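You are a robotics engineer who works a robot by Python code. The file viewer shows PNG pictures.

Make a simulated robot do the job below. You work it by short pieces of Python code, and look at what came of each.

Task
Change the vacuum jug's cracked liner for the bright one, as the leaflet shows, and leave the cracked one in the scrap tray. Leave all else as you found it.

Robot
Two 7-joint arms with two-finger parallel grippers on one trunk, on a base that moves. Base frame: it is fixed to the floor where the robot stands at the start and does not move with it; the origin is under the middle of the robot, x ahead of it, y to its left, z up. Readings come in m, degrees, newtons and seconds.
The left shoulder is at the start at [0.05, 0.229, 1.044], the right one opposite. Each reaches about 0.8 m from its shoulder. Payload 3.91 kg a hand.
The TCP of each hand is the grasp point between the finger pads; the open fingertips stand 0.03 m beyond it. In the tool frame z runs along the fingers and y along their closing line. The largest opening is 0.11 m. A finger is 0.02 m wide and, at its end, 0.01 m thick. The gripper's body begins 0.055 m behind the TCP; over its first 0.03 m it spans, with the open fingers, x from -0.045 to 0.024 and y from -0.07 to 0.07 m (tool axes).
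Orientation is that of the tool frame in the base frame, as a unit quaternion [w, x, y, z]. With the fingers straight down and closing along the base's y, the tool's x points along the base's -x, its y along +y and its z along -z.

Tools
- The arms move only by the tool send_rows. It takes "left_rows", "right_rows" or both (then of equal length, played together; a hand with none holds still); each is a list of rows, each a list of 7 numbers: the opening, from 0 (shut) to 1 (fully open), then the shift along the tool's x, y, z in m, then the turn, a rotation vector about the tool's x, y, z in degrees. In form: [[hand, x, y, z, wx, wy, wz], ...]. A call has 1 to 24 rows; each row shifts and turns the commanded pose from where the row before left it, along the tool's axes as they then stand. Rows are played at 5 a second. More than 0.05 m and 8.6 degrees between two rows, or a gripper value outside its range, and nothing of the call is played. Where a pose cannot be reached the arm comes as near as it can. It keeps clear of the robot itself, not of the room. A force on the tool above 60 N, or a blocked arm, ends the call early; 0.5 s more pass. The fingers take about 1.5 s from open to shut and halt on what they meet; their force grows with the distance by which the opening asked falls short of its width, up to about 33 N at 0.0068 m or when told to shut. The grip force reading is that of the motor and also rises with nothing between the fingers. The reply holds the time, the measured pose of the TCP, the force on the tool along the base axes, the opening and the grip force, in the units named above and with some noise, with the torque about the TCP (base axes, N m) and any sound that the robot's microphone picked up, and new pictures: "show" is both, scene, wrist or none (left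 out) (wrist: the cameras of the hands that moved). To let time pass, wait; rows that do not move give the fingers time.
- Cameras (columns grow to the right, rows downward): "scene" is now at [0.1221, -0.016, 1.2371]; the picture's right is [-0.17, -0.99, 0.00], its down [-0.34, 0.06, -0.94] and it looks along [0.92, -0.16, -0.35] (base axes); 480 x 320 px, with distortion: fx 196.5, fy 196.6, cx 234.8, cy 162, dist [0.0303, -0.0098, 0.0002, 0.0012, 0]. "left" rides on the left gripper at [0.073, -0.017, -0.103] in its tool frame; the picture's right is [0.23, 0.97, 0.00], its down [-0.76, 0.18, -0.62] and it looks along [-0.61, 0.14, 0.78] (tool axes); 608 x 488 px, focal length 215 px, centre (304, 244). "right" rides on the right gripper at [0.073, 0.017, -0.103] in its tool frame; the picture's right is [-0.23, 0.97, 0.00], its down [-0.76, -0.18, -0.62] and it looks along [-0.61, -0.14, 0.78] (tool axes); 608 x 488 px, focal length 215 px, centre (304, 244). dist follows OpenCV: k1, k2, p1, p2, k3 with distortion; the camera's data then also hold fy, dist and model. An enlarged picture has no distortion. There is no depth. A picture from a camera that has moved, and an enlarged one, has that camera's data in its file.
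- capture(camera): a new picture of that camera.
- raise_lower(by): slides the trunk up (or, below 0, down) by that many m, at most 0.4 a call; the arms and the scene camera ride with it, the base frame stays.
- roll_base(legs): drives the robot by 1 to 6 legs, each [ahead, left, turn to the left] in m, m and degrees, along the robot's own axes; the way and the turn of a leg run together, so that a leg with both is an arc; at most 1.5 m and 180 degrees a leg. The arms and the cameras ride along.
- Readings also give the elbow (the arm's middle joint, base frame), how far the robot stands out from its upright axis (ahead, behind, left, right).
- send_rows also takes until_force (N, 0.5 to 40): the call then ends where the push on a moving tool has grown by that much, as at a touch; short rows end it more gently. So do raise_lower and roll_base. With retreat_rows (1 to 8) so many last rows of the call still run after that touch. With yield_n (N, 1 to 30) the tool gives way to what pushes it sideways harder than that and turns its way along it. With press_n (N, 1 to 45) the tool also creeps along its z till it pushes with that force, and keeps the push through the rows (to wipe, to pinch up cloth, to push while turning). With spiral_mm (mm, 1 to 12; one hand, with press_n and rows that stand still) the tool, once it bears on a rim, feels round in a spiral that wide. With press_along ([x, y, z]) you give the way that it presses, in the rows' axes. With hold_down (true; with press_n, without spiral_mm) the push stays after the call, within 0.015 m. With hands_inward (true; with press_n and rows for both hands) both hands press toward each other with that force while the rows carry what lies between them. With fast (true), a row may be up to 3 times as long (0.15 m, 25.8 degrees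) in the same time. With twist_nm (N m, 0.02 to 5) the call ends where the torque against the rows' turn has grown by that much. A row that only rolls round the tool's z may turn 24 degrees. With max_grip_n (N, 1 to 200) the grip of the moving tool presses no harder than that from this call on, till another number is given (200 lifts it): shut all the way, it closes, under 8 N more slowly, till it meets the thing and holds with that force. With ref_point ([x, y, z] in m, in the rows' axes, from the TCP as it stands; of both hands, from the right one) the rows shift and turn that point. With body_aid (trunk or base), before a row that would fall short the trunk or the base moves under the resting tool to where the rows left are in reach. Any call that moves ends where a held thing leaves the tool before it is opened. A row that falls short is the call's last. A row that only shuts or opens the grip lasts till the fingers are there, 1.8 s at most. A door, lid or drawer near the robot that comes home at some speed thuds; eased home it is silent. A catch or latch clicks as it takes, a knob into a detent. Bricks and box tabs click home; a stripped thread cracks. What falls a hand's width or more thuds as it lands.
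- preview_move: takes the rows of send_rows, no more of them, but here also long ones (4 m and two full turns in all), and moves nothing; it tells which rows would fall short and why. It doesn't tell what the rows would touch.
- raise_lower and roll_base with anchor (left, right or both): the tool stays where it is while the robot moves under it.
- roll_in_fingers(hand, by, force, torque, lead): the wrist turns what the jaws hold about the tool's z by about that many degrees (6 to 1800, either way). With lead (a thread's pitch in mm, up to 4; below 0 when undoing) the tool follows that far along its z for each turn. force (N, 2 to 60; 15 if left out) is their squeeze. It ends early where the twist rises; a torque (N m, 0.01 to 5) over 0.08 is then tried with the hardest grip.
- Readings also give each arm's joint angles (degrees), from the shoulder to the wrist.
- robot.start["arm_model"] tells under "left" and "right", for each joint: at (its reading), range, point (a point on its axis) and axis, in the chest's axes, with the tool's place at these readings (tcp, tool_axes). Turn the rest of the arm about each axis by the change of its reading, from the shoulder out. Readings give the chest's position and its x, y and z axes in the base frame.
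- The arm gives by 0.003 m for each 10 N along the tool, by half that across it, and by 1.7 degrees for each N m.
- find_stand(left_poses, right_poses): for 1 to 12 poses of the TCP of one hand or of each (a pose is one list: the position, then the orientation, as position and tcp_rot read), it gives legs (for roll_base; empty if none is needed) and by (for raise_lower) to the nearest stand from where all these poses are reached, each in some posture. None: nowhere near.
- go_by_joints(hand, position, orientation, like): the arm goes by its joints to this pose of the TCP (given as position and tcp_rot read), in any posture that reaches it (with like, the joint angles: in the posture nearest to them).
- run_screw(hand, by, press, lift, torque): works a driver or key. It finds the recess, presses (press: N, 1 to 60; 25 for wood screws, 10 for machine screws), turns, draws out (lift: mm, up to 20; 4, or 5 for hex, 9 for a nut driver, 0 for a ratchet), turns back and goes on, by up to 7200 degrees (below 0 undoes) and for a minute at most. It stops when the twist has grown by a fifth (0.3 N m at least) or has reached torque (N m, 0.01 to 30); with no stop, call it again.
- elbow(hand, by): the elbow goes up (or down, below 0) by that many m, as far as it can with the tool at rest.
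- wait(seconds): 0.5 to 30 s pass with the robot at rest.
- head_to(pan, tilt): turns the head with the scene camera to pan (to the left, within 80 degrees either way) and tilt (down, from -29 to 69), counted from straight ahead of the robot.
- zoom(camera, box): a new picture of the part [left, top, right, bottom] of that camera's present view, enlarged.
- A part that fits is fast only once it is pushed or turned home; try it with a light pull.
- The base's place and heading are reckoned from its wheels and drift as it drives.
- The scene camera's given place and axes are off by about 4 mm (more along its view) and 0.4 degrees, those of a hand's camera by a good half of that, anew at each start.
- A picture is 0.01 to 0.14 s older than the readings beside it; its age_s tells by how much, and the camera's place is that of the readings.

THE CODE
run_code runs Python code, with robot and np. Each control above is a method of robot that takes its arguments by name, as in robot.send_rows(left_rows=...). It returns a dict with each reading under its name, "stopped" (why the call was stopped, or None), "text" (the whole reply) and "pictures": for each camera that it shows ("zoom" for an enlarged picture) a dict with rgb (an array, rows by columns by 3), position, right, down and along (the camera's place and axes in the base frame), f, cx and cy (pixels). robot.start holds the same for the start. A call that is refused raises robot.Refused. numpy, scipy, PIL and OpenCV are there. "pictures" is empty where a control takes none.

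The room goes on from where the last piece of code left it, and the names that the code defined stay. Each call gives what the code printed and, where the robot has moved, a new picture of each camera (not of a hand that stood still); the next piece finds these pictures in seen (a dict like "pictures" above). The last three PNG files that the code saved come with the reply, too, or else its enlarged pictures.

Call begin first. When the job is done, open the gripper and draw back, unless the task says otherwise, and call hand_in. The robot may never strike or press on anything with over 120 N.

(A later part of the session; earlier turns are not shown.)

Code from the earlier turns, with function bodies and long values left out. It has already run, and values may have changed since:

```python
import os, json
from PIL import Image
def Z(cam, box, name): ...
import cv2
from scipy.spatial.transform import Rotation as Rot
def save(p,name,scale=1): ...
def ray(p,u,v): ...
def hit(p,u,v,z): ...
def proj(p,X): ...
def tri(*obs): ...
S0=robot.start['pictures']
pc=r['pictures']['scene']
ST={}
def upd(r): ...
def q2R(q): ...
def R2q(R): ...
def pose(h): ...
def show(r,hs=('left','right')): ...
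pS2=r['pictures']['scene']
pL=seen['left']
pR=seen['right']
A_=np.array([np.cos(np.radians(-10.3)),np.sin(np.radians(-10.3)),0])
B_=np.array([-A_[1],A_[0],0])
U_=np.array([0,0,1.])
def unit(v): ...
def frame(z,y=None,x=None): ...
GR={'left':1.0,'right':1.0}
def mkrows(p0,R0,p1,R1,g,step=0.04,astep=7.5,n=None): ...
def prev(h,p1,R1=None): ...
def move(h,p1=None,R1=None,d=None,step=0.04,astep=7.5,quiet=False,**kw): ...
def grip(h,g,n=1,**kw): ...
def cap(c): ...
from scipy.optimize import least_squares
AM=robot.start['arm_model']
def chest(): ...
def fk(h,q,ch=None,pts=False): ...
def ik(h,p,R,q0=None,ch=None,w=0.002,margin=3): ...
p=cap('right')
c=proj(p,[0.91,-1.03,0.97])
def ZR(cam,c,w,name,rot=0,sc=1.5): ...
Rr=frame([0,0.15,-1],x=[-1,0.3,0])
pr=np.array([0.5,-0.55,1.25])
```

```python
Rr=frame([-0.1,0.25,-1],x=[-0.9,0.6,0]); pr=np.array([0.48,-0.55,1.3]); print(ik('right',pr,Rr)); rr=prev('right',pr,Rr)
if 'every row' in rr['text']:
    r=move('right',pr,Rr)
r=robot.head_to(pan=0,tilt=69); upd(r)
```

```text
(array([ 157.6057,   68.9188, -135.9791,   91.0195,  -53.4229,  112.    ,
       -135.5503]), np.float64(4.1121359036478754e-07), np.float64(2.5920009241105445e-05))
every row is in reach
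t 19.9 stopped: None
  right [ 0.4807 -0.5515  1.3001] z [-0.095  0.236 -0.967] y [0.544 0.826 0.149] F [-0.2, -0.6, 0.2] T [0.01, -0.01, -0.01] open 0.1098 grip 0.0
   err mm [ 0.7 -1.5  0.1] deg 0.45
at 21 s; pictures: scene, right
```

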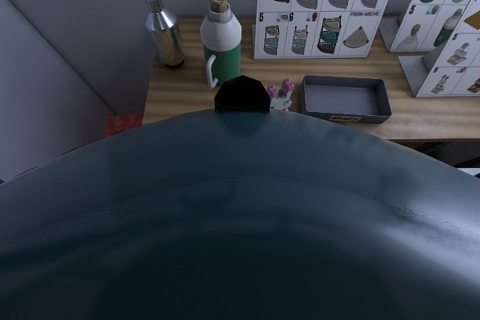

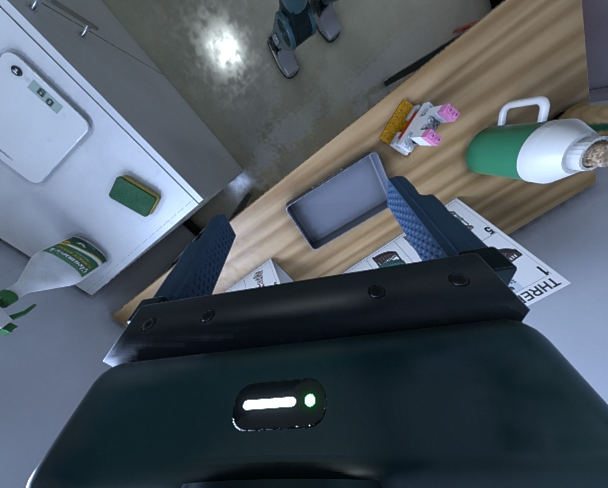

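```python
p69=seen['scene']; print(p69['position'],pS2['position'])
X,e=tri((p69,242,76),(pS2,240,256)); print(X,e,(X-chest()[0])@chest()[1])
pR2=seen['right']
print(tri((pR2,289,78),(pR,305,40)), tri((pR2,333,41),(pR,355,24),(pL,331,19)))
# side look: x of the tool toward the robot's side so that the view's top looks at the trunk
for zz,xx,pp in (([-0.45,0.55,-0.7],[0,0,1],[0.45,-0.62,1.1]),([-0.45,0.55,-0.7],[0,0,-1],[0.45,-0.62,1.1]),([-0.3,0.6,-0.7],[0,0,1],[0.42,-0.55,1.1])):
    Rr=frame(zz,x=xx); print(ik('right',np.array(pp),Rr)); rr=prev('right',pp,Rr)
```

```text
[ 0.282  -0.0984  1.3967] [ 0.3073 -0.1029  1.4263]
[ 0.3373 -0.1107  1.3399] [0.0003, 0.0003] [ 0.1431 -0.0026  0.0688]
(array([ 0.2514, -0.2243, -0.104 ]), [0.0096, 0.0096]) (array([ 0.3098,  0.0568, -0.0784]), [0.0047, 0.0025, 0.0024])
(array([ 117.3391,   70.161 , -137.4045,   68.9344,  -48.4424,  112.    ,
       -145.4775]), np.float64(2.1570309452063746e-07), np.float64(6.012798594685013e-05))
every row is in reach
(array([ 98.7796,   9.356 , 109.5363,  68.9313,  48.4523, 112.    ,
       -35.3099]), np.float64(8.225872769997929e-07), np.float64(0.0003165131530090388))
right hand would fall short: row 4, 5, 6, 7, 8, 9, 10, 11, 12 (row 4: joint 6, 7 at its end (1 is at the shoulder); short by 0.019 m and 15.0 degrees; another posture of the arm reaches the last pose; with body_aid the robot looks for a place from which the rows are in reach)
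(array([ 132.0459,   86.7852, -140.1756,   94.0044,  -50.497 ,  104.1048,
       -118.5102]), np.float64(5.938097497075313e-08), np.float64(1.7888777529725597e-05))
every row is in reach
at 21 s; pictures: scene
```

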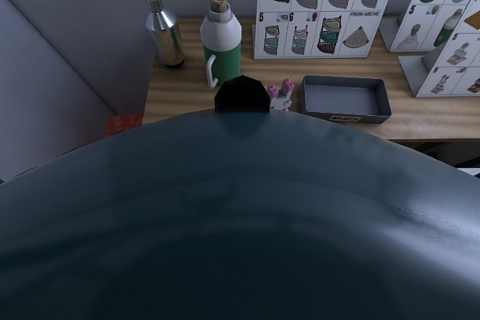

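```python
Rr=frame([-0.45,0.55,-0.7],x=[0,0,1]); r=move('right',[0.45,-0.62,1.1],Rr)
r=robot.head_to(pan=0,tilt=42); upd(r); print(r['stands out'])
```

```text
t 22.8 stopped: None
  right [ 0.4497 -0.6204  1.099 ] z [-0.453  0.552 -0.7  ] y [ 0.774  0.633 -0.002] F [0.8, 0.7, 0.4] T [-0.05, 0.01, 0.03] open 0.1098 grip 0.0
   err mm [-0.3 -0.4 -1. ] deg 0.14
[0.499, 0.295, 0.366, 0.621]
at 24 s; pictures: scene, right
```

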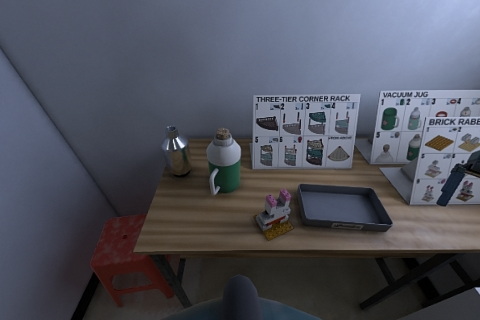

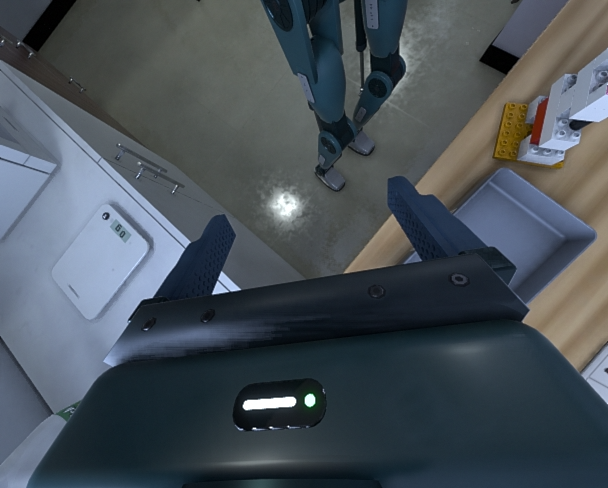

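```python
C_=np.array([0.626,0.150,0]); TZ=0.83
def T(a,b,z): return C_+a*A_+b*B_+z*U_
def Tinv(p): p=np.array(p)-C_; return np.array([p@A_,p@B_,p[2]])
def down(yaw):  # fingers down; yaw=0: tool x toward the robot (-A_)
    return frame([0,0,-1],x=Rot.from_euler('z',yaw,degrees=True).apply(-A_))
r=move('right',T(-0.03,-0.55,1.33),down(0)); print(ST['right_joint angles'])
r=robot.roll_base(legs=[[0.145,0.085,0]]); show(r); print(r['robot x, y, heading'],Tinv(list(r['robot x, y, heading'][:2])+[0]))
```

```text
t 26.3 stopped: None
  right [ 0.4976 -0.3836  1.3308] z [ 0.004 -0.    -1.   ] y [0.179 0.984 0.   ] F [0.3, -0.2, -0.2] T [0.01, 0.0, 0.01] open 0.1098 grip 0.0
   err mm [-0.5  2.2  0.8] deg 0.23
[140.9, 54.3, -103.9, 108.3, -53.2, 106.9, -123.7]
t 28.1 stopped: None
  left [ 0.7746 -0.0096  1.4454] z [ 0.002 -0.    -1.   ] y [0.169 0.986 0.   ] F [0.4, -0.7, -0.5] T [0.02, 0.04, -0.03] open 0.1099 grip 0.0
  right [ 0.6599 -0.3247  1.3321] z [ 0.002  0.004 -1.   ] y [0.177 0.984 0.004] F [0.5, 0.1, 0.6] T [-0.01, -0.01, 0.01] open 0.1098 grip 0.0
[0.3553, -0.025, -10.0] [-0.235  -0.2206  0.    ]
at 28 s; pictures: scene, right, left
```

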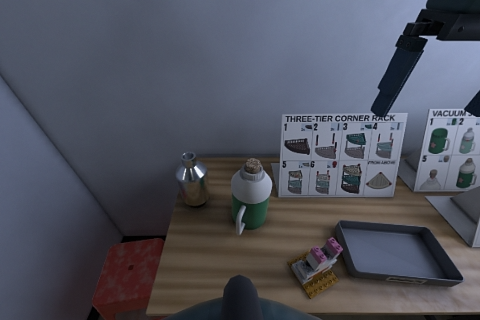

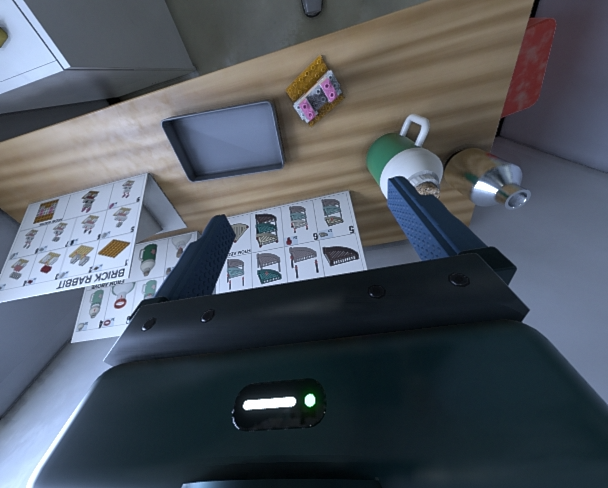

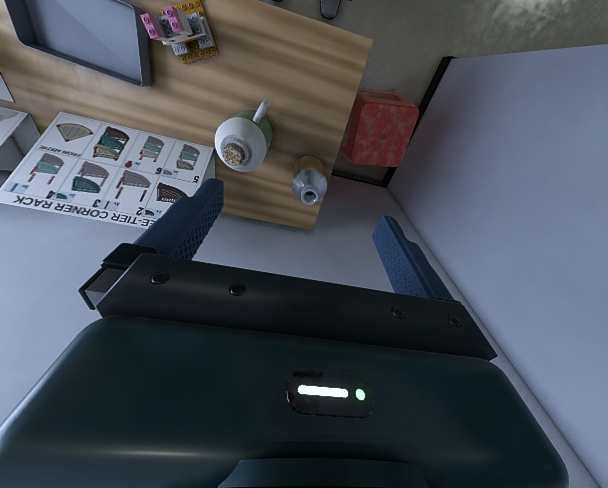

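```python
BASE=dict(seen)
def ZP(cam,X,w,name,sc=1.5,rot=0):
    p=cap(cam); return ZR(cam,proj(p,X),w,name,rot,sc)
J=np.array([0.843,-0.160,0]); L=np.array([0.9586,0.0174,0])
r=move('right',T(0.2,-0.42,1.27),down(0))
zs=ZP('scene',J+[0,0,0.95],130,'z1',2)
zl=ZP('left',J+[0,0,0.97],110,'z2',1.5)
zr=ZP('right',J+[0,0,0.96],200,'z3',1.5)
```

```text
t 29.2 stopped: None
  right [ 0.7459 -0.2986  1.2695] z [ 0.002  0.004 -1.   ] y [0.177 0.984 0.004] F [-0.4, -0.6, -0.2] T [-0.01, -0.03, -0.01] open 0.1098 grip 0.0
   err mm [-1.8  0.4 -0.5] deg 0.27
at 29 s; pictures: scene, right, z1.png, z2.png, z3.png
```

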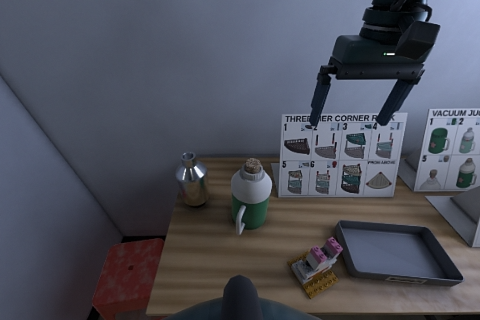

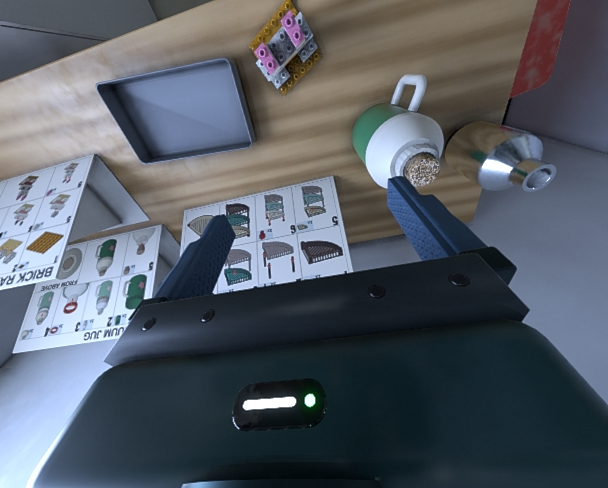

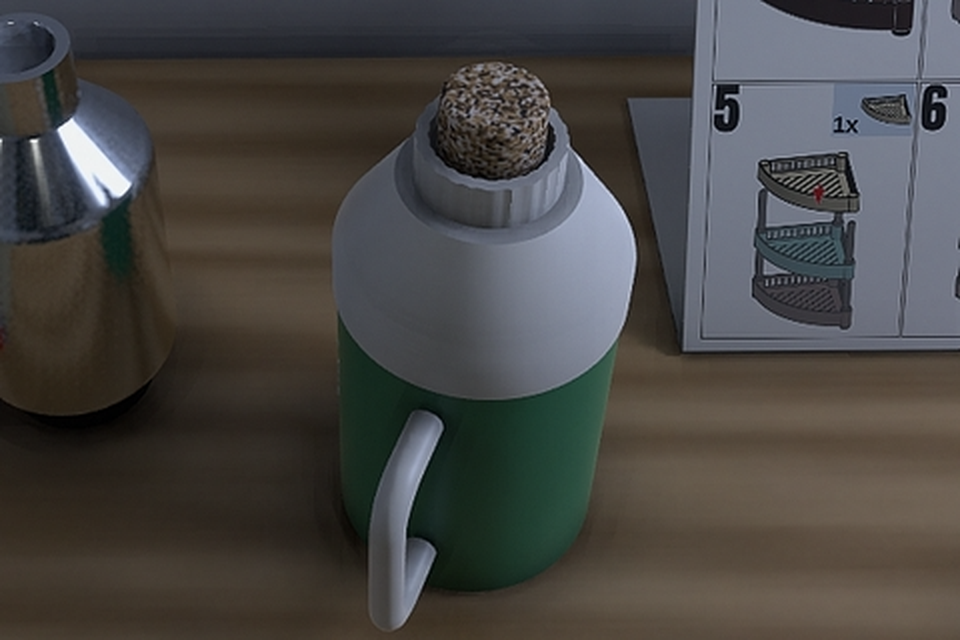

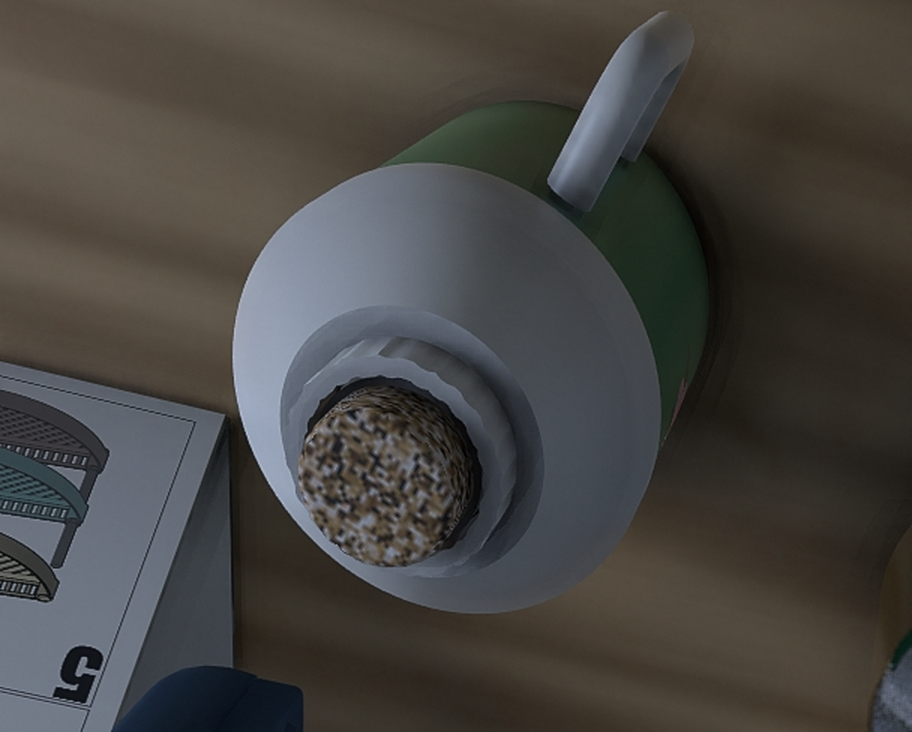

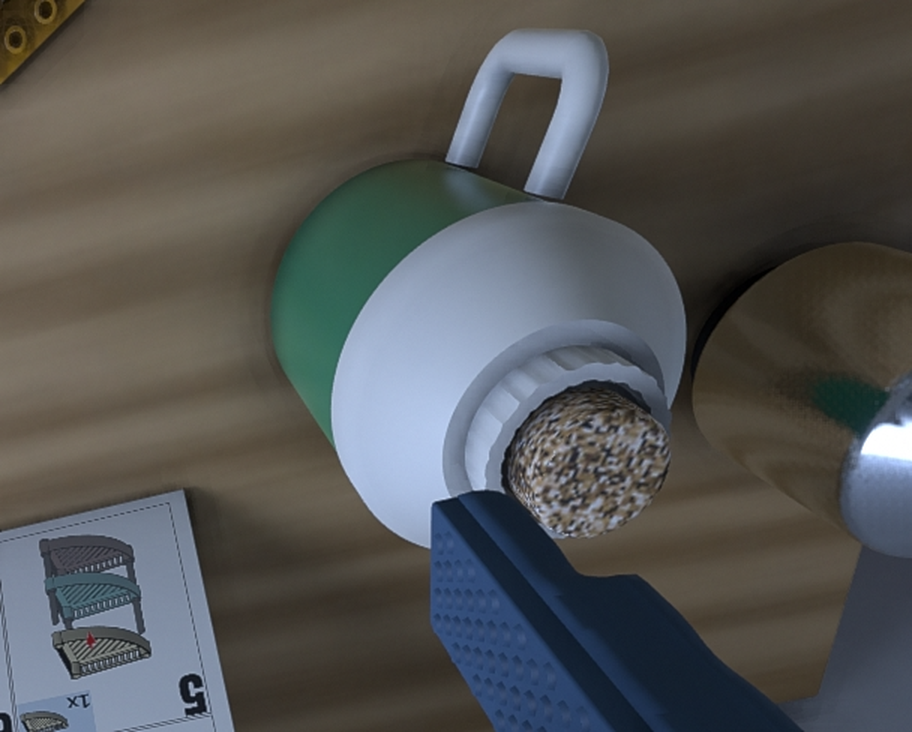

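```python
def sp(u,sc): return (u+0.5)/sc-0.5
def fitc(obs,x0,fix={}):
    names=['x','y','z','r']; free=[i for i in range(4) if names[i] not in fix]
    def full(v):
        x=np.array(x0,float); x[free]=v
        for k in fix: x[names.index(k)]=fix[k]
        return x
    def f(v):
        x=full(v); o=[]
        for p,sc,pts in obs:
            for u,w in pts:
                h=hit(p,sp(u,sc),sp(w,sc),x[2]); o.append(np.hypot(h[0]-x[0],h[1]-x[1])-x[3])
        return np.array(o)
    s=least_squares(f,np.array(x0,float)[free]); return full(s.x), round(float(np.sqrt(np.mean(s.fun**2))*1000),2)
led=[(zs,2,[(395,178),(400,203),(425,228),(490,244),(550,230),(577,205),(582,180)]),
(zl,1.5,[(281,415),(290,365),(330,322),(390,306),(450,322),(510,375),(544,460),(530,530)]),
(zr,1.5,[(443,465),(455,415),(500,360),(550,328),(590,320),(635,333),(660,370)])]
low=[(zs,2,[(340,315),(360,350),(400,380),(470,399),(540,390),(590,368),(615,343)]),
(zl,1.5,[(430,163),(500,177),(580,230),(630,300),(660,400)]),(zr,1.5,[(332,400),(350,325),(400,262),(460,220),(530,201)])]
col=[(zs,2,[(415,135),(430,168),(490,190),(545,172),(569,135)]),(zl,1.5,[(290,420),(320,375),(380,355),(440,372),(490,430),(503,480),(480,550),(425,576)]),(zr,1.5,[(487,470),(505,420),(545,380),(590,363),(635,372),(662,400)])]
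bas=[(zs,2,[(345,520),(380,570),(470,590),(540,572),(583,530)]),(zl,1.5,[(520,100),(580,110),(660,170),(700,245),(708,290)]),(zr,1.5,[(272,320),(285,255),(330,200),(400,162)])]
for n,o,z,r_ in(('ledge',led,1.03,.033),('low',low,.96,.058),('collar',col,1.05,.027),('base',bas,.83,.055)):
    print(n,fitc(o,[.843,-.16,z,r_]),fitc(o[1:],[.843,-.16,z,r_]))
def tri2(*obs): return tri(*[(p,sp(u,sc),sp(v,sc)) for p,sc,u,v in obs])
print('cork top',tri2((zs,2,495,95),(zl,1.5,377,487),(zr,1.5,603,478)))
print('h top root',tri2((zs,2,427,424),(zl,1.5,570,195),(zr,1.5,545,193)))
print('h top bend',tri2((zs,2,388,510),(zl,1.5,650,55),(zr,1.5,585,55)))
print('h low root',tri2((zs,2,420,550),(zr,1.5,460,163)))
print('h low bend',tri2((zs,2,387,610),(zr,1.5,510,55)))
```

```text
ledge (array([ 0.8457, -0.1568,  1.0382,  0.0354]), 2.05) (array([ 0.8454, -0.1562,  1.0439,  0.0352]), 0.48)
low (array([ 0.8452, -0.1576,  0.972 ,  0.0572]), 1.67) (array([ 0.8444, -0.1572,  0.9825,  0.0582]), 0.77)
collar (array([ 0.8459, -0.1569,  1.0583,  0.0281]), 1.41) (array([ 0.8456, -0.1563,  1.0609,  0.0278]), 0.45)
base (array([ 0.846 , -0.1572,  0.8253,  0.0556]), 2.65) (array([ 0.8445, -0.1568,  0.8476,  0.057 ]), 0.62)
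cork top (array([ 0.8445, -0.157 ,  1.0795]), [0.0026, 0.0006, 0.0021])
h top root (array([ 0.7943, -0.1244,  0.9595]), [0.0041, 0.0024, 0.0031])
h top bend (array([ 0.7606, -0.1029,  0.9529]), [0.0027, 0.0021, 0.0009])
h low root (array([ 0.792 , -0.1242,  0.8699]), [0.0029, 0.0029])
h low bend (array([ 0.76  , -0.104 ,  0.8835]), [0.0026, 0.0026])
at 29 s; pictures: none, as the robot has not moved
```

```python
J=np.array([0.8452,-0.1568,0]); hd=unit([-0.849,0.529,0])
def Rh(pitch,up=1): return frame(-hd*np.cos(np.radians(pitch))-U_*np.sin(np.radians(pitch)),x=[0,0,up])
rng=np.random.default_rng(0)
def iks(h,p,R,n=12):
    out=[]; rg=np.array(AM[h]['range'])
    for i in range(n):
        q0=None if i==0 else rg[:,0]+(rg[:,1]-rg[:,0])*(0.15+0.7*rng.random(7))
        q,e,a=ik(h,np.array(p,float),R,q0)
        if e<1e-3 and a<0.5:
            m=np.min(np.minimum(q-rg[:,0],rg[:,1]-q)); out.append((round(m),q.round(0),fk(h,q,pts=True)[3].round(3)))
    return out
for pitch in (0,15):
    print('pitch',pitch)
    for o in iks('left',J+hd*0.10+[0,0,0.948],Rh(pitch),8): print(o)
print(ST['left_joint angles'])
rr=prev('left',J+hd*0.18+[0,0,0.96],Rh(0))
for yaw in (-90,0,90,180):
    print(yaw,ik('right',J+[0,0,1.06],down(yaw)))
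```

```text
pitch 0
(40, array([ 34.,  27., -94., 104., 116.,  65., 105.]), array([0.62 , 0.284, 1.033]))
(30, array([-12.,   7., -39., 104., -91., -17., -92.]), array([0.402, 0.223, 0.966]))
(3, array([ -25.,  -20.,  -15.,  104.,  -87.,   15., -118.]), array([0.322, 0.1  , 1.001]))
(13, array([ -22.,  -10.,  -23.,  104.,  -63.,    4., -135.]), array([0.341, 0.146, 0.983]))
(19, array([ -19.,   -4.,  -28.,  104., -121.,   -4.,  -71.]), array([0.358, 0.174, 0.974]))
(17, array([ -20.,   -6.,  -27.,  104., -139.,   -3.,  -54.]), array([0.354, 0.168, 0.976]))
(9, array([ -23.,  -14.,  -20.,  104.,  -79.,    8., -121.]), array([0.332, 0.128, 0.989]))
(40, array([ -0.,  18., -54., 104., -81., -33., -89.]), array([0.469, 0.266, 0.971]))
pitch 15
(24, array([ 36.,  28., -91., 112., 140.,  65.,  89.]), array([0.631, 0.289, 1.043]))
(32, array([ 33.,  28., -87., 112., -41., -63., -93.]), array([0.618, 0.291, 1.034]))
(32, array([ 29.,  28., -84., 112., -42., -61., -96.]), array([0.606, 0.292, 1.026]))
(3, array([-18.,  -6., -29., 112., 161.,  23.,   5.]), array([0.359, 0.165, 0.974]))
(32, array([ 28.,  28., -82., 112., -42., -60., -97.]), array([0.599, 0.293, 1.022]))
(3, array([-25., -20., -19., 112.,  10., -22., 143.]), array([0.323, 0.099, 1.001]))
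[138.1, 17.3, -94.5, 67.1, 130.9, -115.5, 57.6]
every row is in reach
-90 (array([ 108.7847,   11.6166, -122.2275,   80.8951,  -65.3756,   66.8   ,
        -30.7317]), np.float64(1.8436311144462007e-06), np.float64(0.00018256960193741738))
0 (array([ 103.409 ,   14.4094, -113.8613,   80.8737,  -73.1735,   72.5259,
       -118.4475]), np.float64(1.3907595440215138e-07), np.float64(1.4576890577149077e-05))
90 (array([ 117.1153,   10.8542, -130.6363,  103.1308,  -90.0005,   49.8287,
       -169.    ]), np.float64(0.03421359129408171), np.float64(21.779574616150718))
180 (array([ 151.9175,  -20.    , -144.    ,  126.3629, -143.6353,   13.9485,
       -169.    ]), np.float64(0.14776901904100875), np.float64(32.617043234299224))
at 29 s; pictures: scene
```

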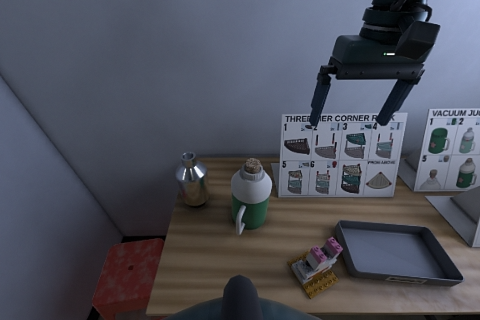

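```python
r=move('left',T(0.1,0.0,1.35),down(0),quiet=True)
r=move('right',J+[0,0,1.16],down(30))
CAL=[]
for yaw in (30,-60,-150,-240):
    r=move('right',J+[0,0,1.16],down(yaw),quiet=True); r=upd(robot.wait(seconds=0.5))
    p=cap('right'); z=ZR('right',proj(p,J+[0,0,1.03]),190,'c%d'%len(CAL),0,1)
    CAL.append((p,z,pose('right'))); print(yaw,pose('right')[0],ST['right_joint angles'])
W=np.vstack([np.hstack([CAL[0][1]['rgb'],CAL[1][1]['rgb']]),np.hstack([CAL[2][1]['rgb'],CAL[3][1]['rgb']])]); Image.fromarray(W).save('m.png')
for i in range(4): os.remove('c%d.png'%i)
```

```text
t 32.4 stopped: None
  right [ 0.8456 -0.1556  1.1587] z [-0.001 -0.008 -1.   ] y [-0.337  0.941 -0.008] F [-0.2, 0.9, -0.2] T [-0.01, -0.01, -0.02] open 0.1098 grip 0.1
   err mm [ 0.4  1.2 -1.3] deg 0.47
30 [ 0.8458 -0.157   1.1596] [110.1, 16.1, -105.7, 79.5, -69.2, 84.1, -149.7]
-60 [ 0.8459 -0.1602  1.1593] [117.7, 13.2, -117.0, 79.0, -58.9, 77.9, -64.2]
-150 [ 0.8455 -0.156   1.1605] [124.0, 9.3, -127.2, 79.5, -48.7, 71.0, 22.3]
-240 [ 0.8428 -0.157   1.161 ] [124.3, 9.4, -127.4, 79.8, -49.1, 70.9, 112.0]
at 44 s; pictures: scene, right, left, m.png
```

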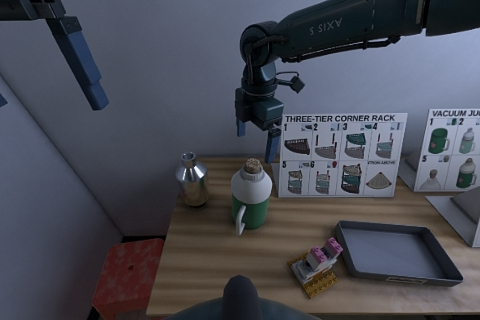

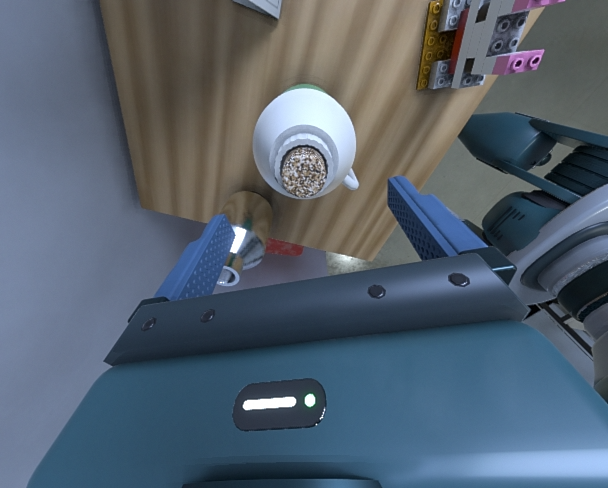

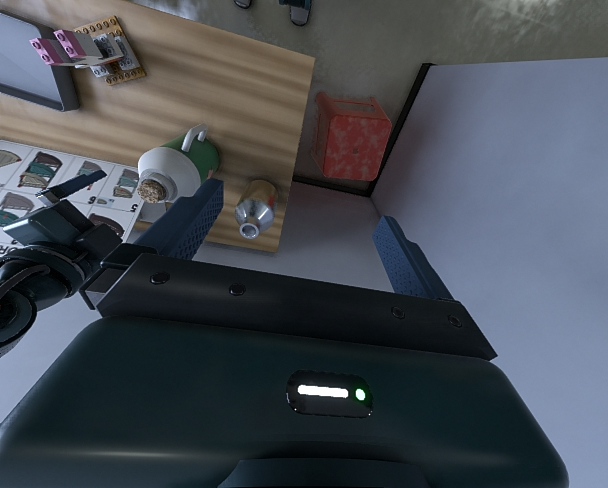

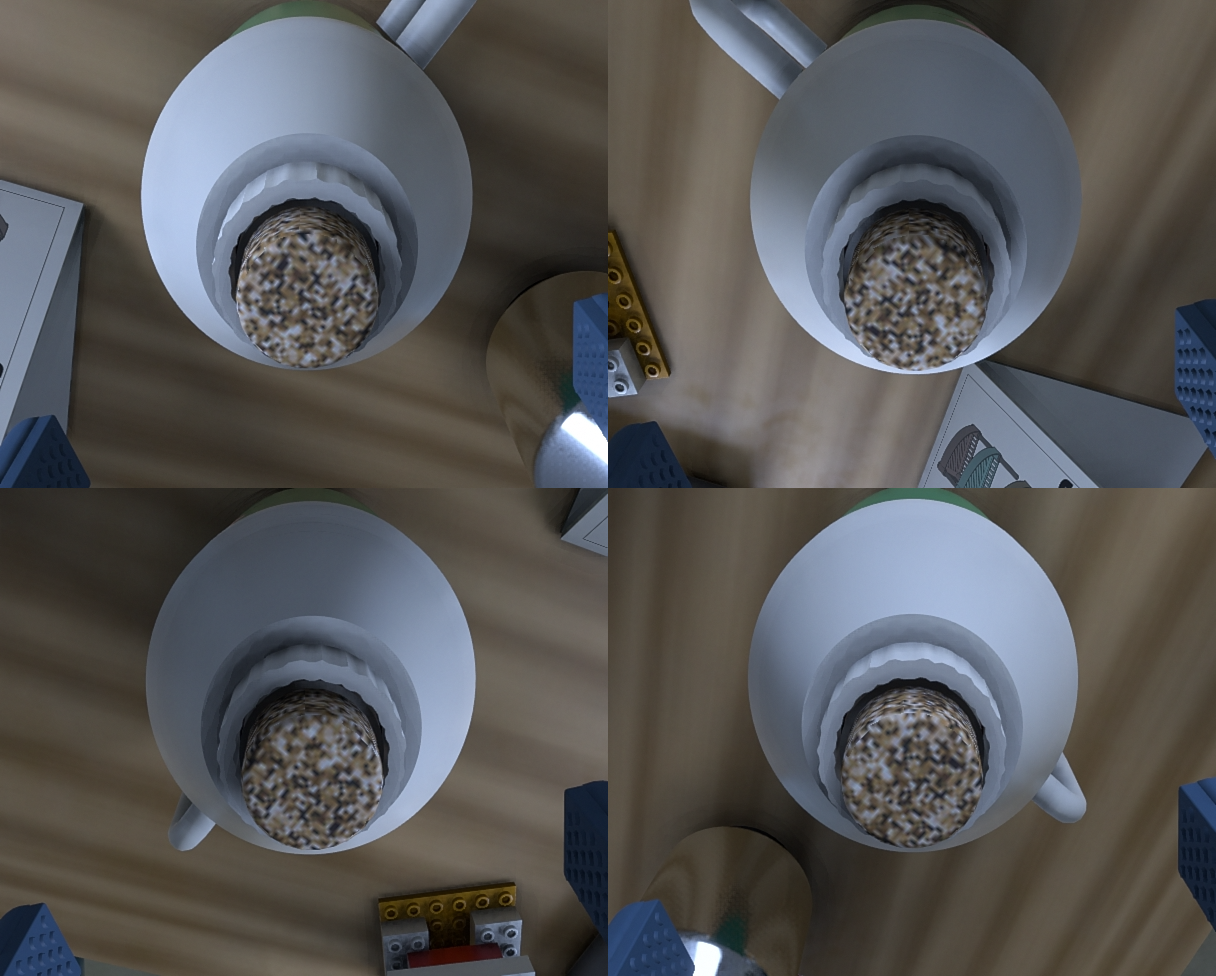

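```python
from scipy.ndimage import map_coordinates, gaussian_filter
def projN(p,X):
    X=np.atleast_2d(X)-np.array(p['position']); a=X@np.array(p['along'])
    return np.column_stack([p['cx']+p['f']*(X@np.array(p['right']))/a,p['cy']+p.get('fy',p['f'])*(X@np.array(p['down']))/a])
def circ(c,r,th): return np.column_stack([c[0]+r*np.cos(th),c[1]+r*np.sin(th),np.full(len(th),c[2])])
def edgepts(p,c,r,th,w=6,thr=1.0):
    g=gaussian_filter(p['rgb'].astype(float),(1,1,0)); P=projN(p,circ(c,r,th)); P2=projN(p,circ(c,r+0.001,th)); P3=projN(p,circ(c,r,th+0.01))
    t=P3-P; t/=np.linalg.norm(t,axis=1)[:,None]; n=np.column_stack([t[:,1],-t[:,0]]); out=[]
    s=np.arange(-w,w+.01,.25)
    for a,b in zip(P,n):
        Q=a+s[:,None]*b
        if Q.min()<1 or Q[:,0].max()>g.shape[1]-2 or Q[:,1].max()>g.shape[0]-2: continue
        v=np.array([map_coordinates(g[...,k],[Q[:,1],Q[:,0]],order=1) for k in range(3)]); d=np.linalg.norm(np.gradient(v,axis=1),axis=0)*4
        i=np.argmax(d)
        if d[i]>thr and 1<i<len(s)-2: out.append(tuple(Q[i]))
    return out
def draw(p,circles,name=None,sc=1,pts=()):
    im=cv2.resize(p['rgb'],None,fx=sc,fy=sc,interpolation=cv2.INTER_CUBIC).copy()
    for c,r_ in circles:
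        P=np.array([proj(p,x) for x in circ(c,r_,np.linspace(0,2*np.pi,60))]); P=(P+.5)*sc-.5
        for q in P: cv2.circle(im,(int(round(q[0])),int(round(q[1]))),1,(255,0,0),-1)
    for x in pts:
        q=(proj(p,x)+.5)*sc-.5; cv2.drawMarker(im,(int(round(q[0])),int(round(q[1]))),(255,255,0),cv2.MARKER_CROSS,10,1)
    if name: Image.fromarray(im).save(name+'.png')
    return im
def facing(p,c,half):
    a=np.arctan2(p['position'][1]-c[1],p['position'][0]-c[0]); return a+np.radians(np.linspace(-half,half,40))
man=[[(196,245),(215,185),(260,145),(305,133),(360,150),(402,195),(417,250)],
     [(805-608,245),(825-608,185),(870-608,146),(915-608,135),(965-608,148),(1010-608,195),(1027-608,250)],
     [(201,240),(222,178),(265,139),(312,128),(365,143),(408,190),(422,240)],
     [(802-608,240),(822-608,176),(865-608,138),(912-608,126),(962-608,140),(1006-608,185),(1022-608,240)]]
obs=[]
for (p,z,_),m in zip(CAL,man):
    x,e=fitc([(z,1,m)],[.845,-.157,1.04,.035],{'z':1.04})
    ep=edgepts(z,x[:3],x[3],facing(z,x,100),3); x,e=fitc([(z,1,ep)],x,{'z':1.04}); print(x,e,len(ep)); obs.append((z,1,ep))
print(fitc(obs,[.845,-.157,1.04,.035]))
# cork-top features
sift=cv2.SIFT_create(contrastThreshold=0.01)
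def feats(p,mask=None): return sift.detectAndCompute(cv2.cvtColor(p['rgb'],cv2.COLOR_RGB2GRAY),mask)
def match(pa,pb,tol=0.004):
    ka,da=feats(pa);kb,db=feats(pb); out=[]
    for m,n in cv2.BFMatcher().knnMatch(da,db,k=2):
        if m.distance<0.75*n.distance:
            a=ka[m.queryIdx].pt;b=kb[m.trainIdx].pt; X,e=tri((pa,*a),(pb,*b))
            if max(e)<tol and 0.7<X[2]<1.12 and np.linalg.norm(X-pa['position'])>0.16: out.append((a,b,X,e))
    return out
for i in range(4):
    M=match(CAL[i][1],CAL[(i+1)%4][1]); Xs=np.array([m[2] for m in M]); k=Xs[:,2]>1.06
    print(len(M),k.sum(),np.median(Xs[k],axis=0),np.median([m[3][0] for m in M]))
```

```text
[ 0.8463 -0.1564  1.04    0.0356] 0.28 37
[ 0.846  -0.1581  1.04    0.0355] 0.25 40
[ 0.8465 -0.1587  1.04    0.0357] 0.09 40
[ 0.8459 -0.158   1.04    0.0355] 0.18 40
(array([ 0.8462, -0.1578,  1.0403,  0.0356]), 0.7)
269 266 [ 0.845  -0.1566  1.0833] 0.0005
266 255 [ 0.8462 -0.1572  1.08  ] 0.0002
256 254 [ 0.8459 -0.1581  1.0813] 0.0004
260 253 [ 0.8455 -0.1574  1.0798] 0.0007
at 44 s; pictures: none, as the robot has not moved
```

```python
J=np.array([0.8460,-0.1577,0])
CMD={'left':None,'right':None}
def notes(r):
    t=[l for l in r['text'].split('\n') if not l.startswith(('left_','right_','chest','trunk t','robot x','stands','head p','time'))]
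    if t: print('  NOTE:',t)
def still(h,n=2,**kw):
    return upd(robot.send_rows(**{h+'_rows':[[GR[h],0,0,0,0,0,0]]*n},**kw))
def move(h,p1=None,R1=None,d=None,step=0.04,astep=7.5,quiet=False,hold=2,**kw):
    p0,R0=CMD[h] if CMD[h] is not None else pose(h)
    R1=R0 if R1 is None else R1
    p1=p0 if p1 is None else np.array(p1,float)
    if d is not None: p1=p1+np.array(d,float)
    rows=mkrows(p0,R0,p1,R1,GR[h],step,astep)+[[GR[h],0,0,0,0,0,0]]*hold
    while rows:
        r=robot.send_rows(**{h+'_rows':rows[:24]},**kw); rows=rows[24:]; upd(r); notes(r)
        if r['stopped']: break
    p,R=pose(h)
    bad=r['stopped'] or any(k in kw for k in('press_n','yield_n')) or 'short' in r['text']
    CMD[h]=None if bad else (p1,R1)
    if not quiet:
        show(r,(h,)); print('   err mm',((p-p1)*1000).round(1),'deg',np.degrees(Rot.from_matrix(R@R1.T).as_rotvec()).round(2))
    return r
def exact(h,p1,R1,**kw):
    "free-air move, then one correction from the settled reading"
    p1=np.array(p1,float); r=move(h,p1,R1,quiet=True,**kw)
    if r['stopped']: return show(r,(h,))
    CMD[h]=None; return move(h,p1,R1,hold=3)
def grip(h,g,n=1,**kw):
    GR[h]=g
    r=robot.send_rows(**{h+'_rows':[[g,0,0,0,0,0,0]]*n},**kw); show(r,(h,)); notes(r)
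    if r['stopped']: CMD[h]=None
    return r
r=move('right',J+[0,0,1.2],down(-120),quiet=True)
r=exact('right',J+[0,-0.08,1.2],down(-120))
rr=prev('left',J+hd*0.2+[0,0,1.08],Rh(0))
r=move('left',J+hd*0.2+[0,0,1.08],Rh(0)); print(ST['left_joint angles'],ST['left_elbow'])
```

```text
NOTE: ["right joints allow a turn about the tool's z of: [190.0, -170.0]"]
  NOTE: ["right joints allow a turn about the tool's z of: [200.0, -160.0]"]
  NOTE: ["right joints allow a turn about the tool's z of: [200.0, -160.0]"]
t 49.6 stopped: None
  right [ 0.8459 -0.2366  1.1994] z [-0.002 -0.001 -1.   ] y [ 0.767 -0.642 -0.001] F [-1.3, 0.9, -0.1] T [0.04, -0.03, 0.0] open 0.1098 grip 0.0
   err mm [-0.1  1.1 -0.6] deg [-0.05  0.1   0.35]
left hand would fall short: row 7, 8, 9, 10, 11, 12 (row 7: joint 4 at its end (1 is at the shoulder); short by 0.024 m and 12.0 degrees; no clear posture reaches the last pose from here; it does with the base -0.071 m ahead and 0.071 to the left; it does with the tool turned by [-8.0, -13.0, 0.0] degrees about the base axes; with body_aid the robot looks for a place from which the rows are in reach)
  NOTE: ['left hand out of reach, approached as far as the arm can: row 12 (row 12: joint 4 at its end (1 is at the shoulder); short by 0.012 m and 6.0 degrees)', "left joints allow a turn about the tool's z of: [290.0, -50.0]"]
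t 52.4 stopped: None
  left [0.6989 0.0377 1.212 ] z [ 0.16  -0.823 -0.545] y [-0.747  0.26  -0.611] F [-0.6, 0.1, 0.3] T [0.0, -0.03, 0.02] open 0.1099 grip 0.1
   err mm [ 22.6  89.6 132. ] deg [ 53.72 -20.69 -56.7 ]
[124.5, 79.1, -114.9, 143.7, 109.8, -33.8, 122.7] [0.5608, 0.4743, 1.3086]
at 52 s; pictures: scene, right, left
```

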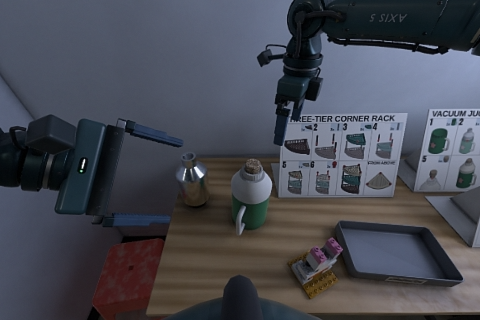

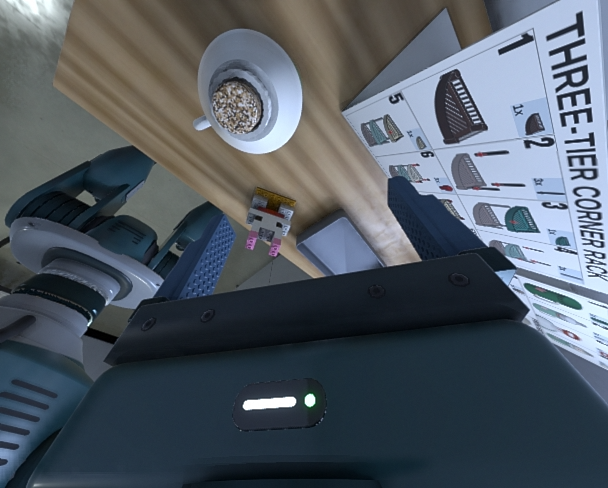

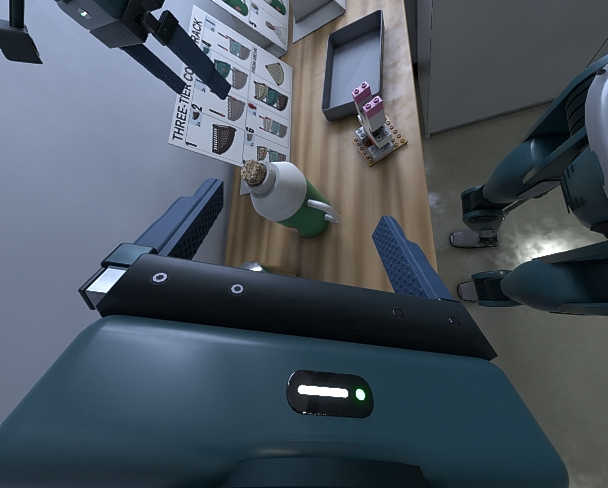

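```python
def ok(h,p1,R1=None):
    p0,R0=CMD[h] if CMD[h] is not None else pose(h); R1=R0 if R1 is None else R1
    r=robot.preview_move(**{h+'_rows':mkrows(p0,R0,np.array(p1,float),R1,GR[h],n=12)})
    if 'every row' not in r['text']: print('PREVIEW',r['text']); return False
    return True
def go(h,p1,R1=None,**kw):
    if not ok(h,p1,R1): raise RuntimeError('not in reach')
    return move(h,p1,R1,**kw)
r=go('left',[0.69,-0.03,1.06]); print(ST['left_joint angles'],ST['left_elbow'])
r=go('left',J+hd*0.19+[0,0,0.98],Rh(0)); print(ST['left_joint angles'],ST['left_elbow'])
```

```text
PREVIEW left hand would fall short: row 2, 4 (row 2: joint 4 at its end (1 is at the shoulder); short by 0.014 m and 0.0 degrees; another posture of the arm reaches the last pose; with body_aid the robot looks for a place from which the rows are in reach)
Traceback (most recent call last):
  File "code21", line 9, in <module>
    r=go('left',[0.69,-0.03,1.06]); print(ST['left_joint angles'],ST['left_elbow'])
  File "code21", line 7, in go
    if not ok(h,p1,R1): raise RuntimeError('not in reach')
                        ^^^^^^^^^^^^^^^^^^^^^^^^^^^^^^^^^^
RuntimeError: not in reach
at 52 s; pictures: scene
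```

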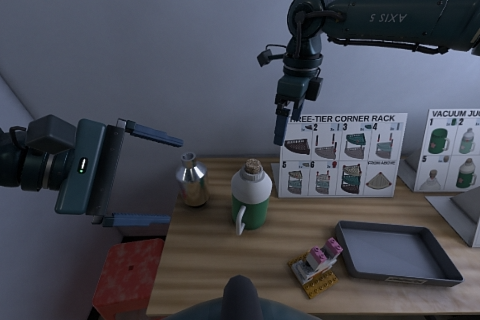

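```python
r=go('left',[0.735,0.03,1.05]); print(ST['left_joint angles'],ST['left_elbow'])
r=go('left',J+hd*0.19+[0,0,0.98],Rh(0)); print(ST['left_joint angles'],ST['left_elbow'])
```

```text
NOTE: ["left joints allow a turn about the tool's z of: [360.0, -50.0]"]
t 54.2 stopped: None
  left [0.7353 0.0301 1.0502] z [ 0.157 -0.824 -0.544] y [-0.749  0.26  -0.61 ] F [0.2, -0.3, -0.5] T [0.0, 0.02, 0.02] open 0.1099 grip 0.1
   err mm [0.3 0.1 0.2] deg [-0.09  0.18 -0.11]
[95.3, 69.5, -122.4, 132.5, 85.7, -12.2, 118.1] [0.6153, 0.4492, 1.2681]
PREVIEW left hand would fall short: row 10, 11, 12 (row 10: the arm would meet the robot's body; short by 0.008 m and 5.0 degrees; another posture of the arm reaches the last pose; with body_aid the robot looks for a place from which the rows are in reach)
Traceback (most recent call last):
  File "code22", line 2, in <module>
    r=go('left',J+hd*0.19+[0,0,0.98],Rh(0)); print(ST['left_joint angles'],ST['left_elbow'])
  File "code21", line 7, in go
    if not ok(h,p1,R1): raise RuntimeError('not in reach')
                        ^^^^^^^^^^^^^^^^^^^^^^^^^^^^^^^^^^
RuntimeError: not in reach
at 54 s; pictures: scene, left
```

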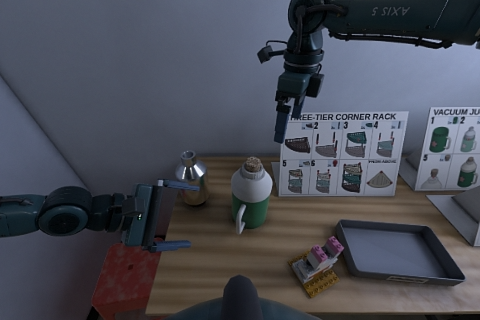

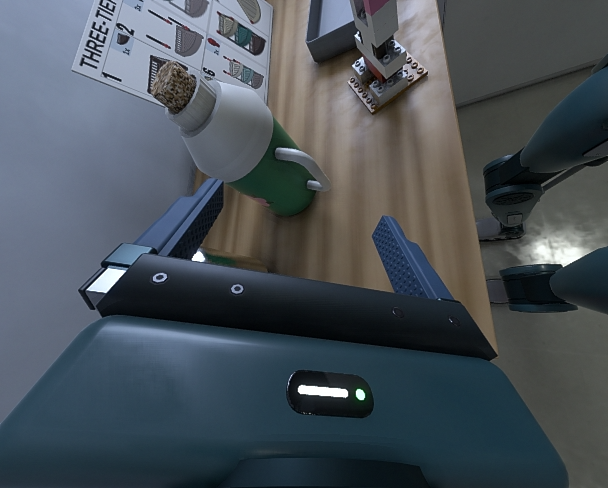

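```python
zl2=ZP('left',J+hd*0.06+[0,0,0.92],150,'z1',1.5)
zr2=ZP('right',J+hd*0.03+[0,0,0.97],170,'z2',1.5)
for rr_,z_,pt in((0.15,0.96,0),(0.13,0.95,0),(0.10,0.95,0),(0.15,0.97,15)):
    print(rr_,pt,ok('left',J+hd*rr_+[0,0,z_],Rh(pt)))
```

```text
PREVIEW left hand would fall short: row 10, 11, 12 (row 10: the arm would meet the robot's body; short by 0.006 m and 3.0 degrees; another posture of the arm reaches the last pose; with body_aid the robot looks for a place from which the rows are in reach)
0.15 0 False
PREVIEW left hand would fall short: row 10, 11, 12 (row 10: the arm would meet the robot's body; short by 0.006 m and 3.0 degrees; another posture of the arm reaches the last pose; with body_aid the robot looks for a place from which the rows are in reach)
0.13 0 False
PREVIEW left hand would fall short: row 10, 11, 12 (row 10: the arm would meet the robot's body; short by 0.006 m and 3.0 degrees; another posture of the arm reaches the last pose; with body_aid the robot looks for a place from which the rows are in reach)
0.1 0 False
PREVIEW left hand would fall short: row 10, 11, 12 (row 10: the arm would meet the robot's body; short by 0.009 m and 5.0 degrees; another posture of the arm reaches the last pose; with body_aid the robot looks for a place from which the rows are in reach)
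0.15 15 False
at 54 s; pictures: scene, z1.png, z2.png
```

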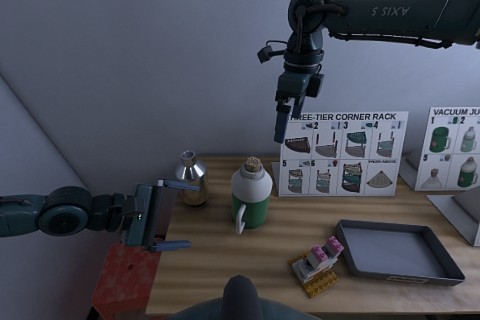

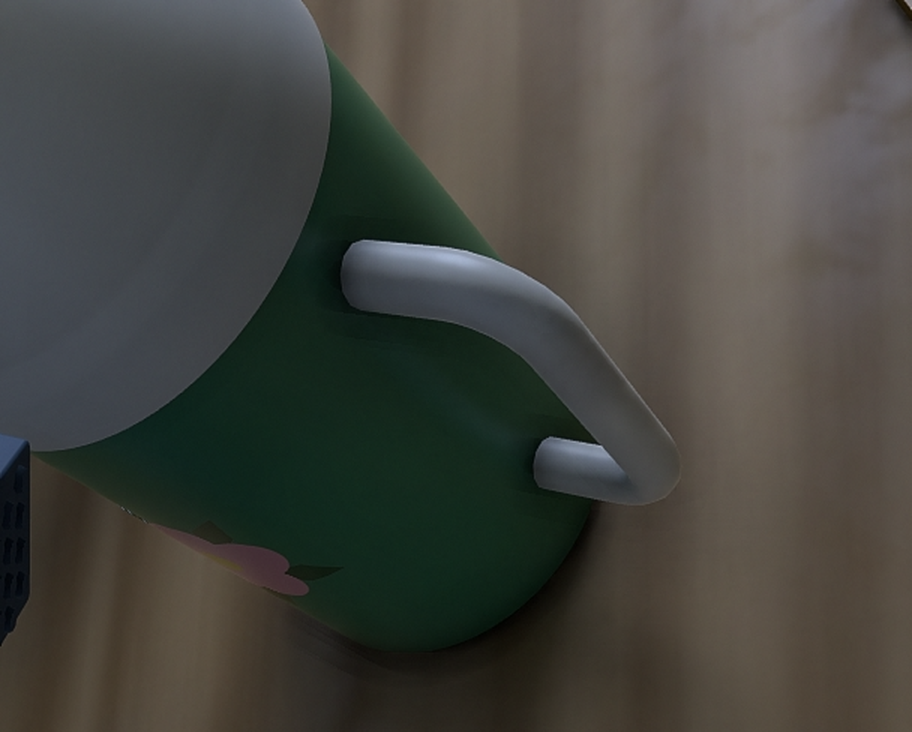

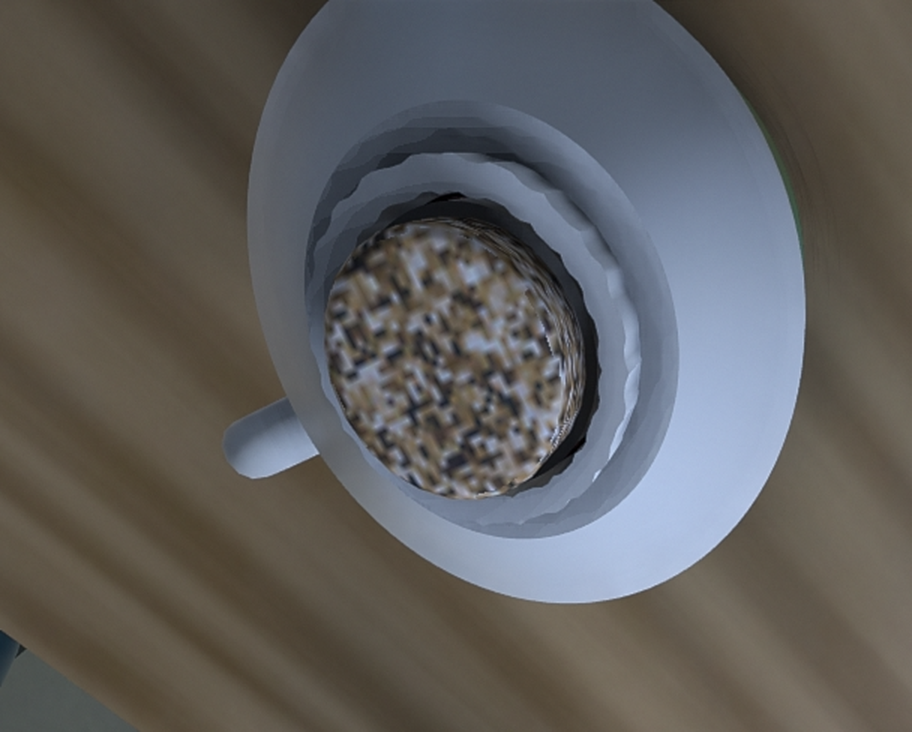

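```python
def H(p,sc,u,v,z): return hit(p,sp(u,sc),sp(v,sc),z)
for p,sc,u,v,z in((zr2,1.5,262,443,0.955),(zr2,1.5,300,428,0.957),(CAL[1][1],1,730-608,30,0.957),(CAL[1][1],1,790-608,80,0.957),(CAL[0][1],1,440,15,0.957)):
    d=H(p,sc,u,v,z)-J; print(np.degrees(np.arctan2(d[1],d[0])).round(1),np.hypot(d[0],d[1]).round(4))
print(tri2((zl2,1.5,357,275),(zr,1.5,545,193),(zl,1.5,570,195),(CAL[1][1],1,792-608,82)))
def onplane(p,sc,u,v):
    o,d=ray(p,sp(u,sc),sp(v,sc)); n=np.cross(hd,U_); X=o+d*((J-o)@n)/(d@n); return np.array([(X-J)@hd,X[2]]).round(4)
for q in((357,275),(450,285),(500,305),(545,338),(640,455),(652,478),(630,478),(545,462)): print('L',q,onplane(zl2,1.5,*q))
for q in((545,193),(580,90),(583,60),(560,52),(520,52),(495,70),(460,163)): print('R',q,onplane(zr,1.5,*q))
r=robot.elbow(hand='left',by=-0.2); show(r,('left',)); notes(r); print(ST['left_joint angles'],ST['left_elbow'])
for rr_,z_,pt in((0.17,0.96,0),(0.10,0.95,0)):
    print(rr_,pt,ok('left',J+hd*rr_+[0,0,z_],Rh(pt)))
```

```text
145.9 0.0925
146.1 0.0799
148.1 0.0875
147.5 0.0619
145.9 0.0771
(array([ 0.7952, -0.1235,  0.9625]), [0.0008, 0.0014, 0.0014, 0.0007])
L (357, 275) [0.0573 0.9576]
L (450, 285) [0.0822 0.9568]
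L (500, 305) [0.0912 0.9506]
L (545, 338) [0.096  0.9385]
L (640, 455) [0.0949 0.8833]
L (652, 478) [0.0923 0.8693]
L (630, 478) [0.0845 0.8667]
L (545, 462) [0.058 0.868]
R (545, 193) [0.0628 0.9688]
R (580, 90) [0.0925 0.9642]
R (583, 60) [0.1006 0.9575]
R (560, 52) [0.1023 0.9365]
R (520, 52) [0.1015 0.8999]
R (495, 70) [0.0952 0.8806]
R (460, 163) [0.0629 0.8776]
t 56.9 stopped: None
  left [0.7353 0.0304 1.0501] z [ 0.159 -0.824 -0.545] y [-0.748  0.26  -0.611] F [0.5, -0.4, 0.3] T [0.03, 0.02, 0.0] open 0.1099 grip 0.0
[7.0, 50.2, -19.5, 132.4, 77.1, -56.6, 106.4] [0.5281, 0.415, 1.0667]
PREVIEW left hand would fall short: row 10, 11, 12 (row 10: the arm would meet the robot's body; short by 0.012 m and 7.0 degrees; another posture of the arm reaches the last pose; with body_aid the robot looks for a place from which the rows are in reach)
0.17 0 False
PREVIEW left hand would fall short: row 10, 11, 12 (row 10: the arm would meet the robot's body; short by 0.007 m and 3.0 degrees; another posture of the arm reaches the last pose; with body_aid the robot looks for a place from which the rows are in reach)
0.1 0 False
at 57 s; pictures: scene
```

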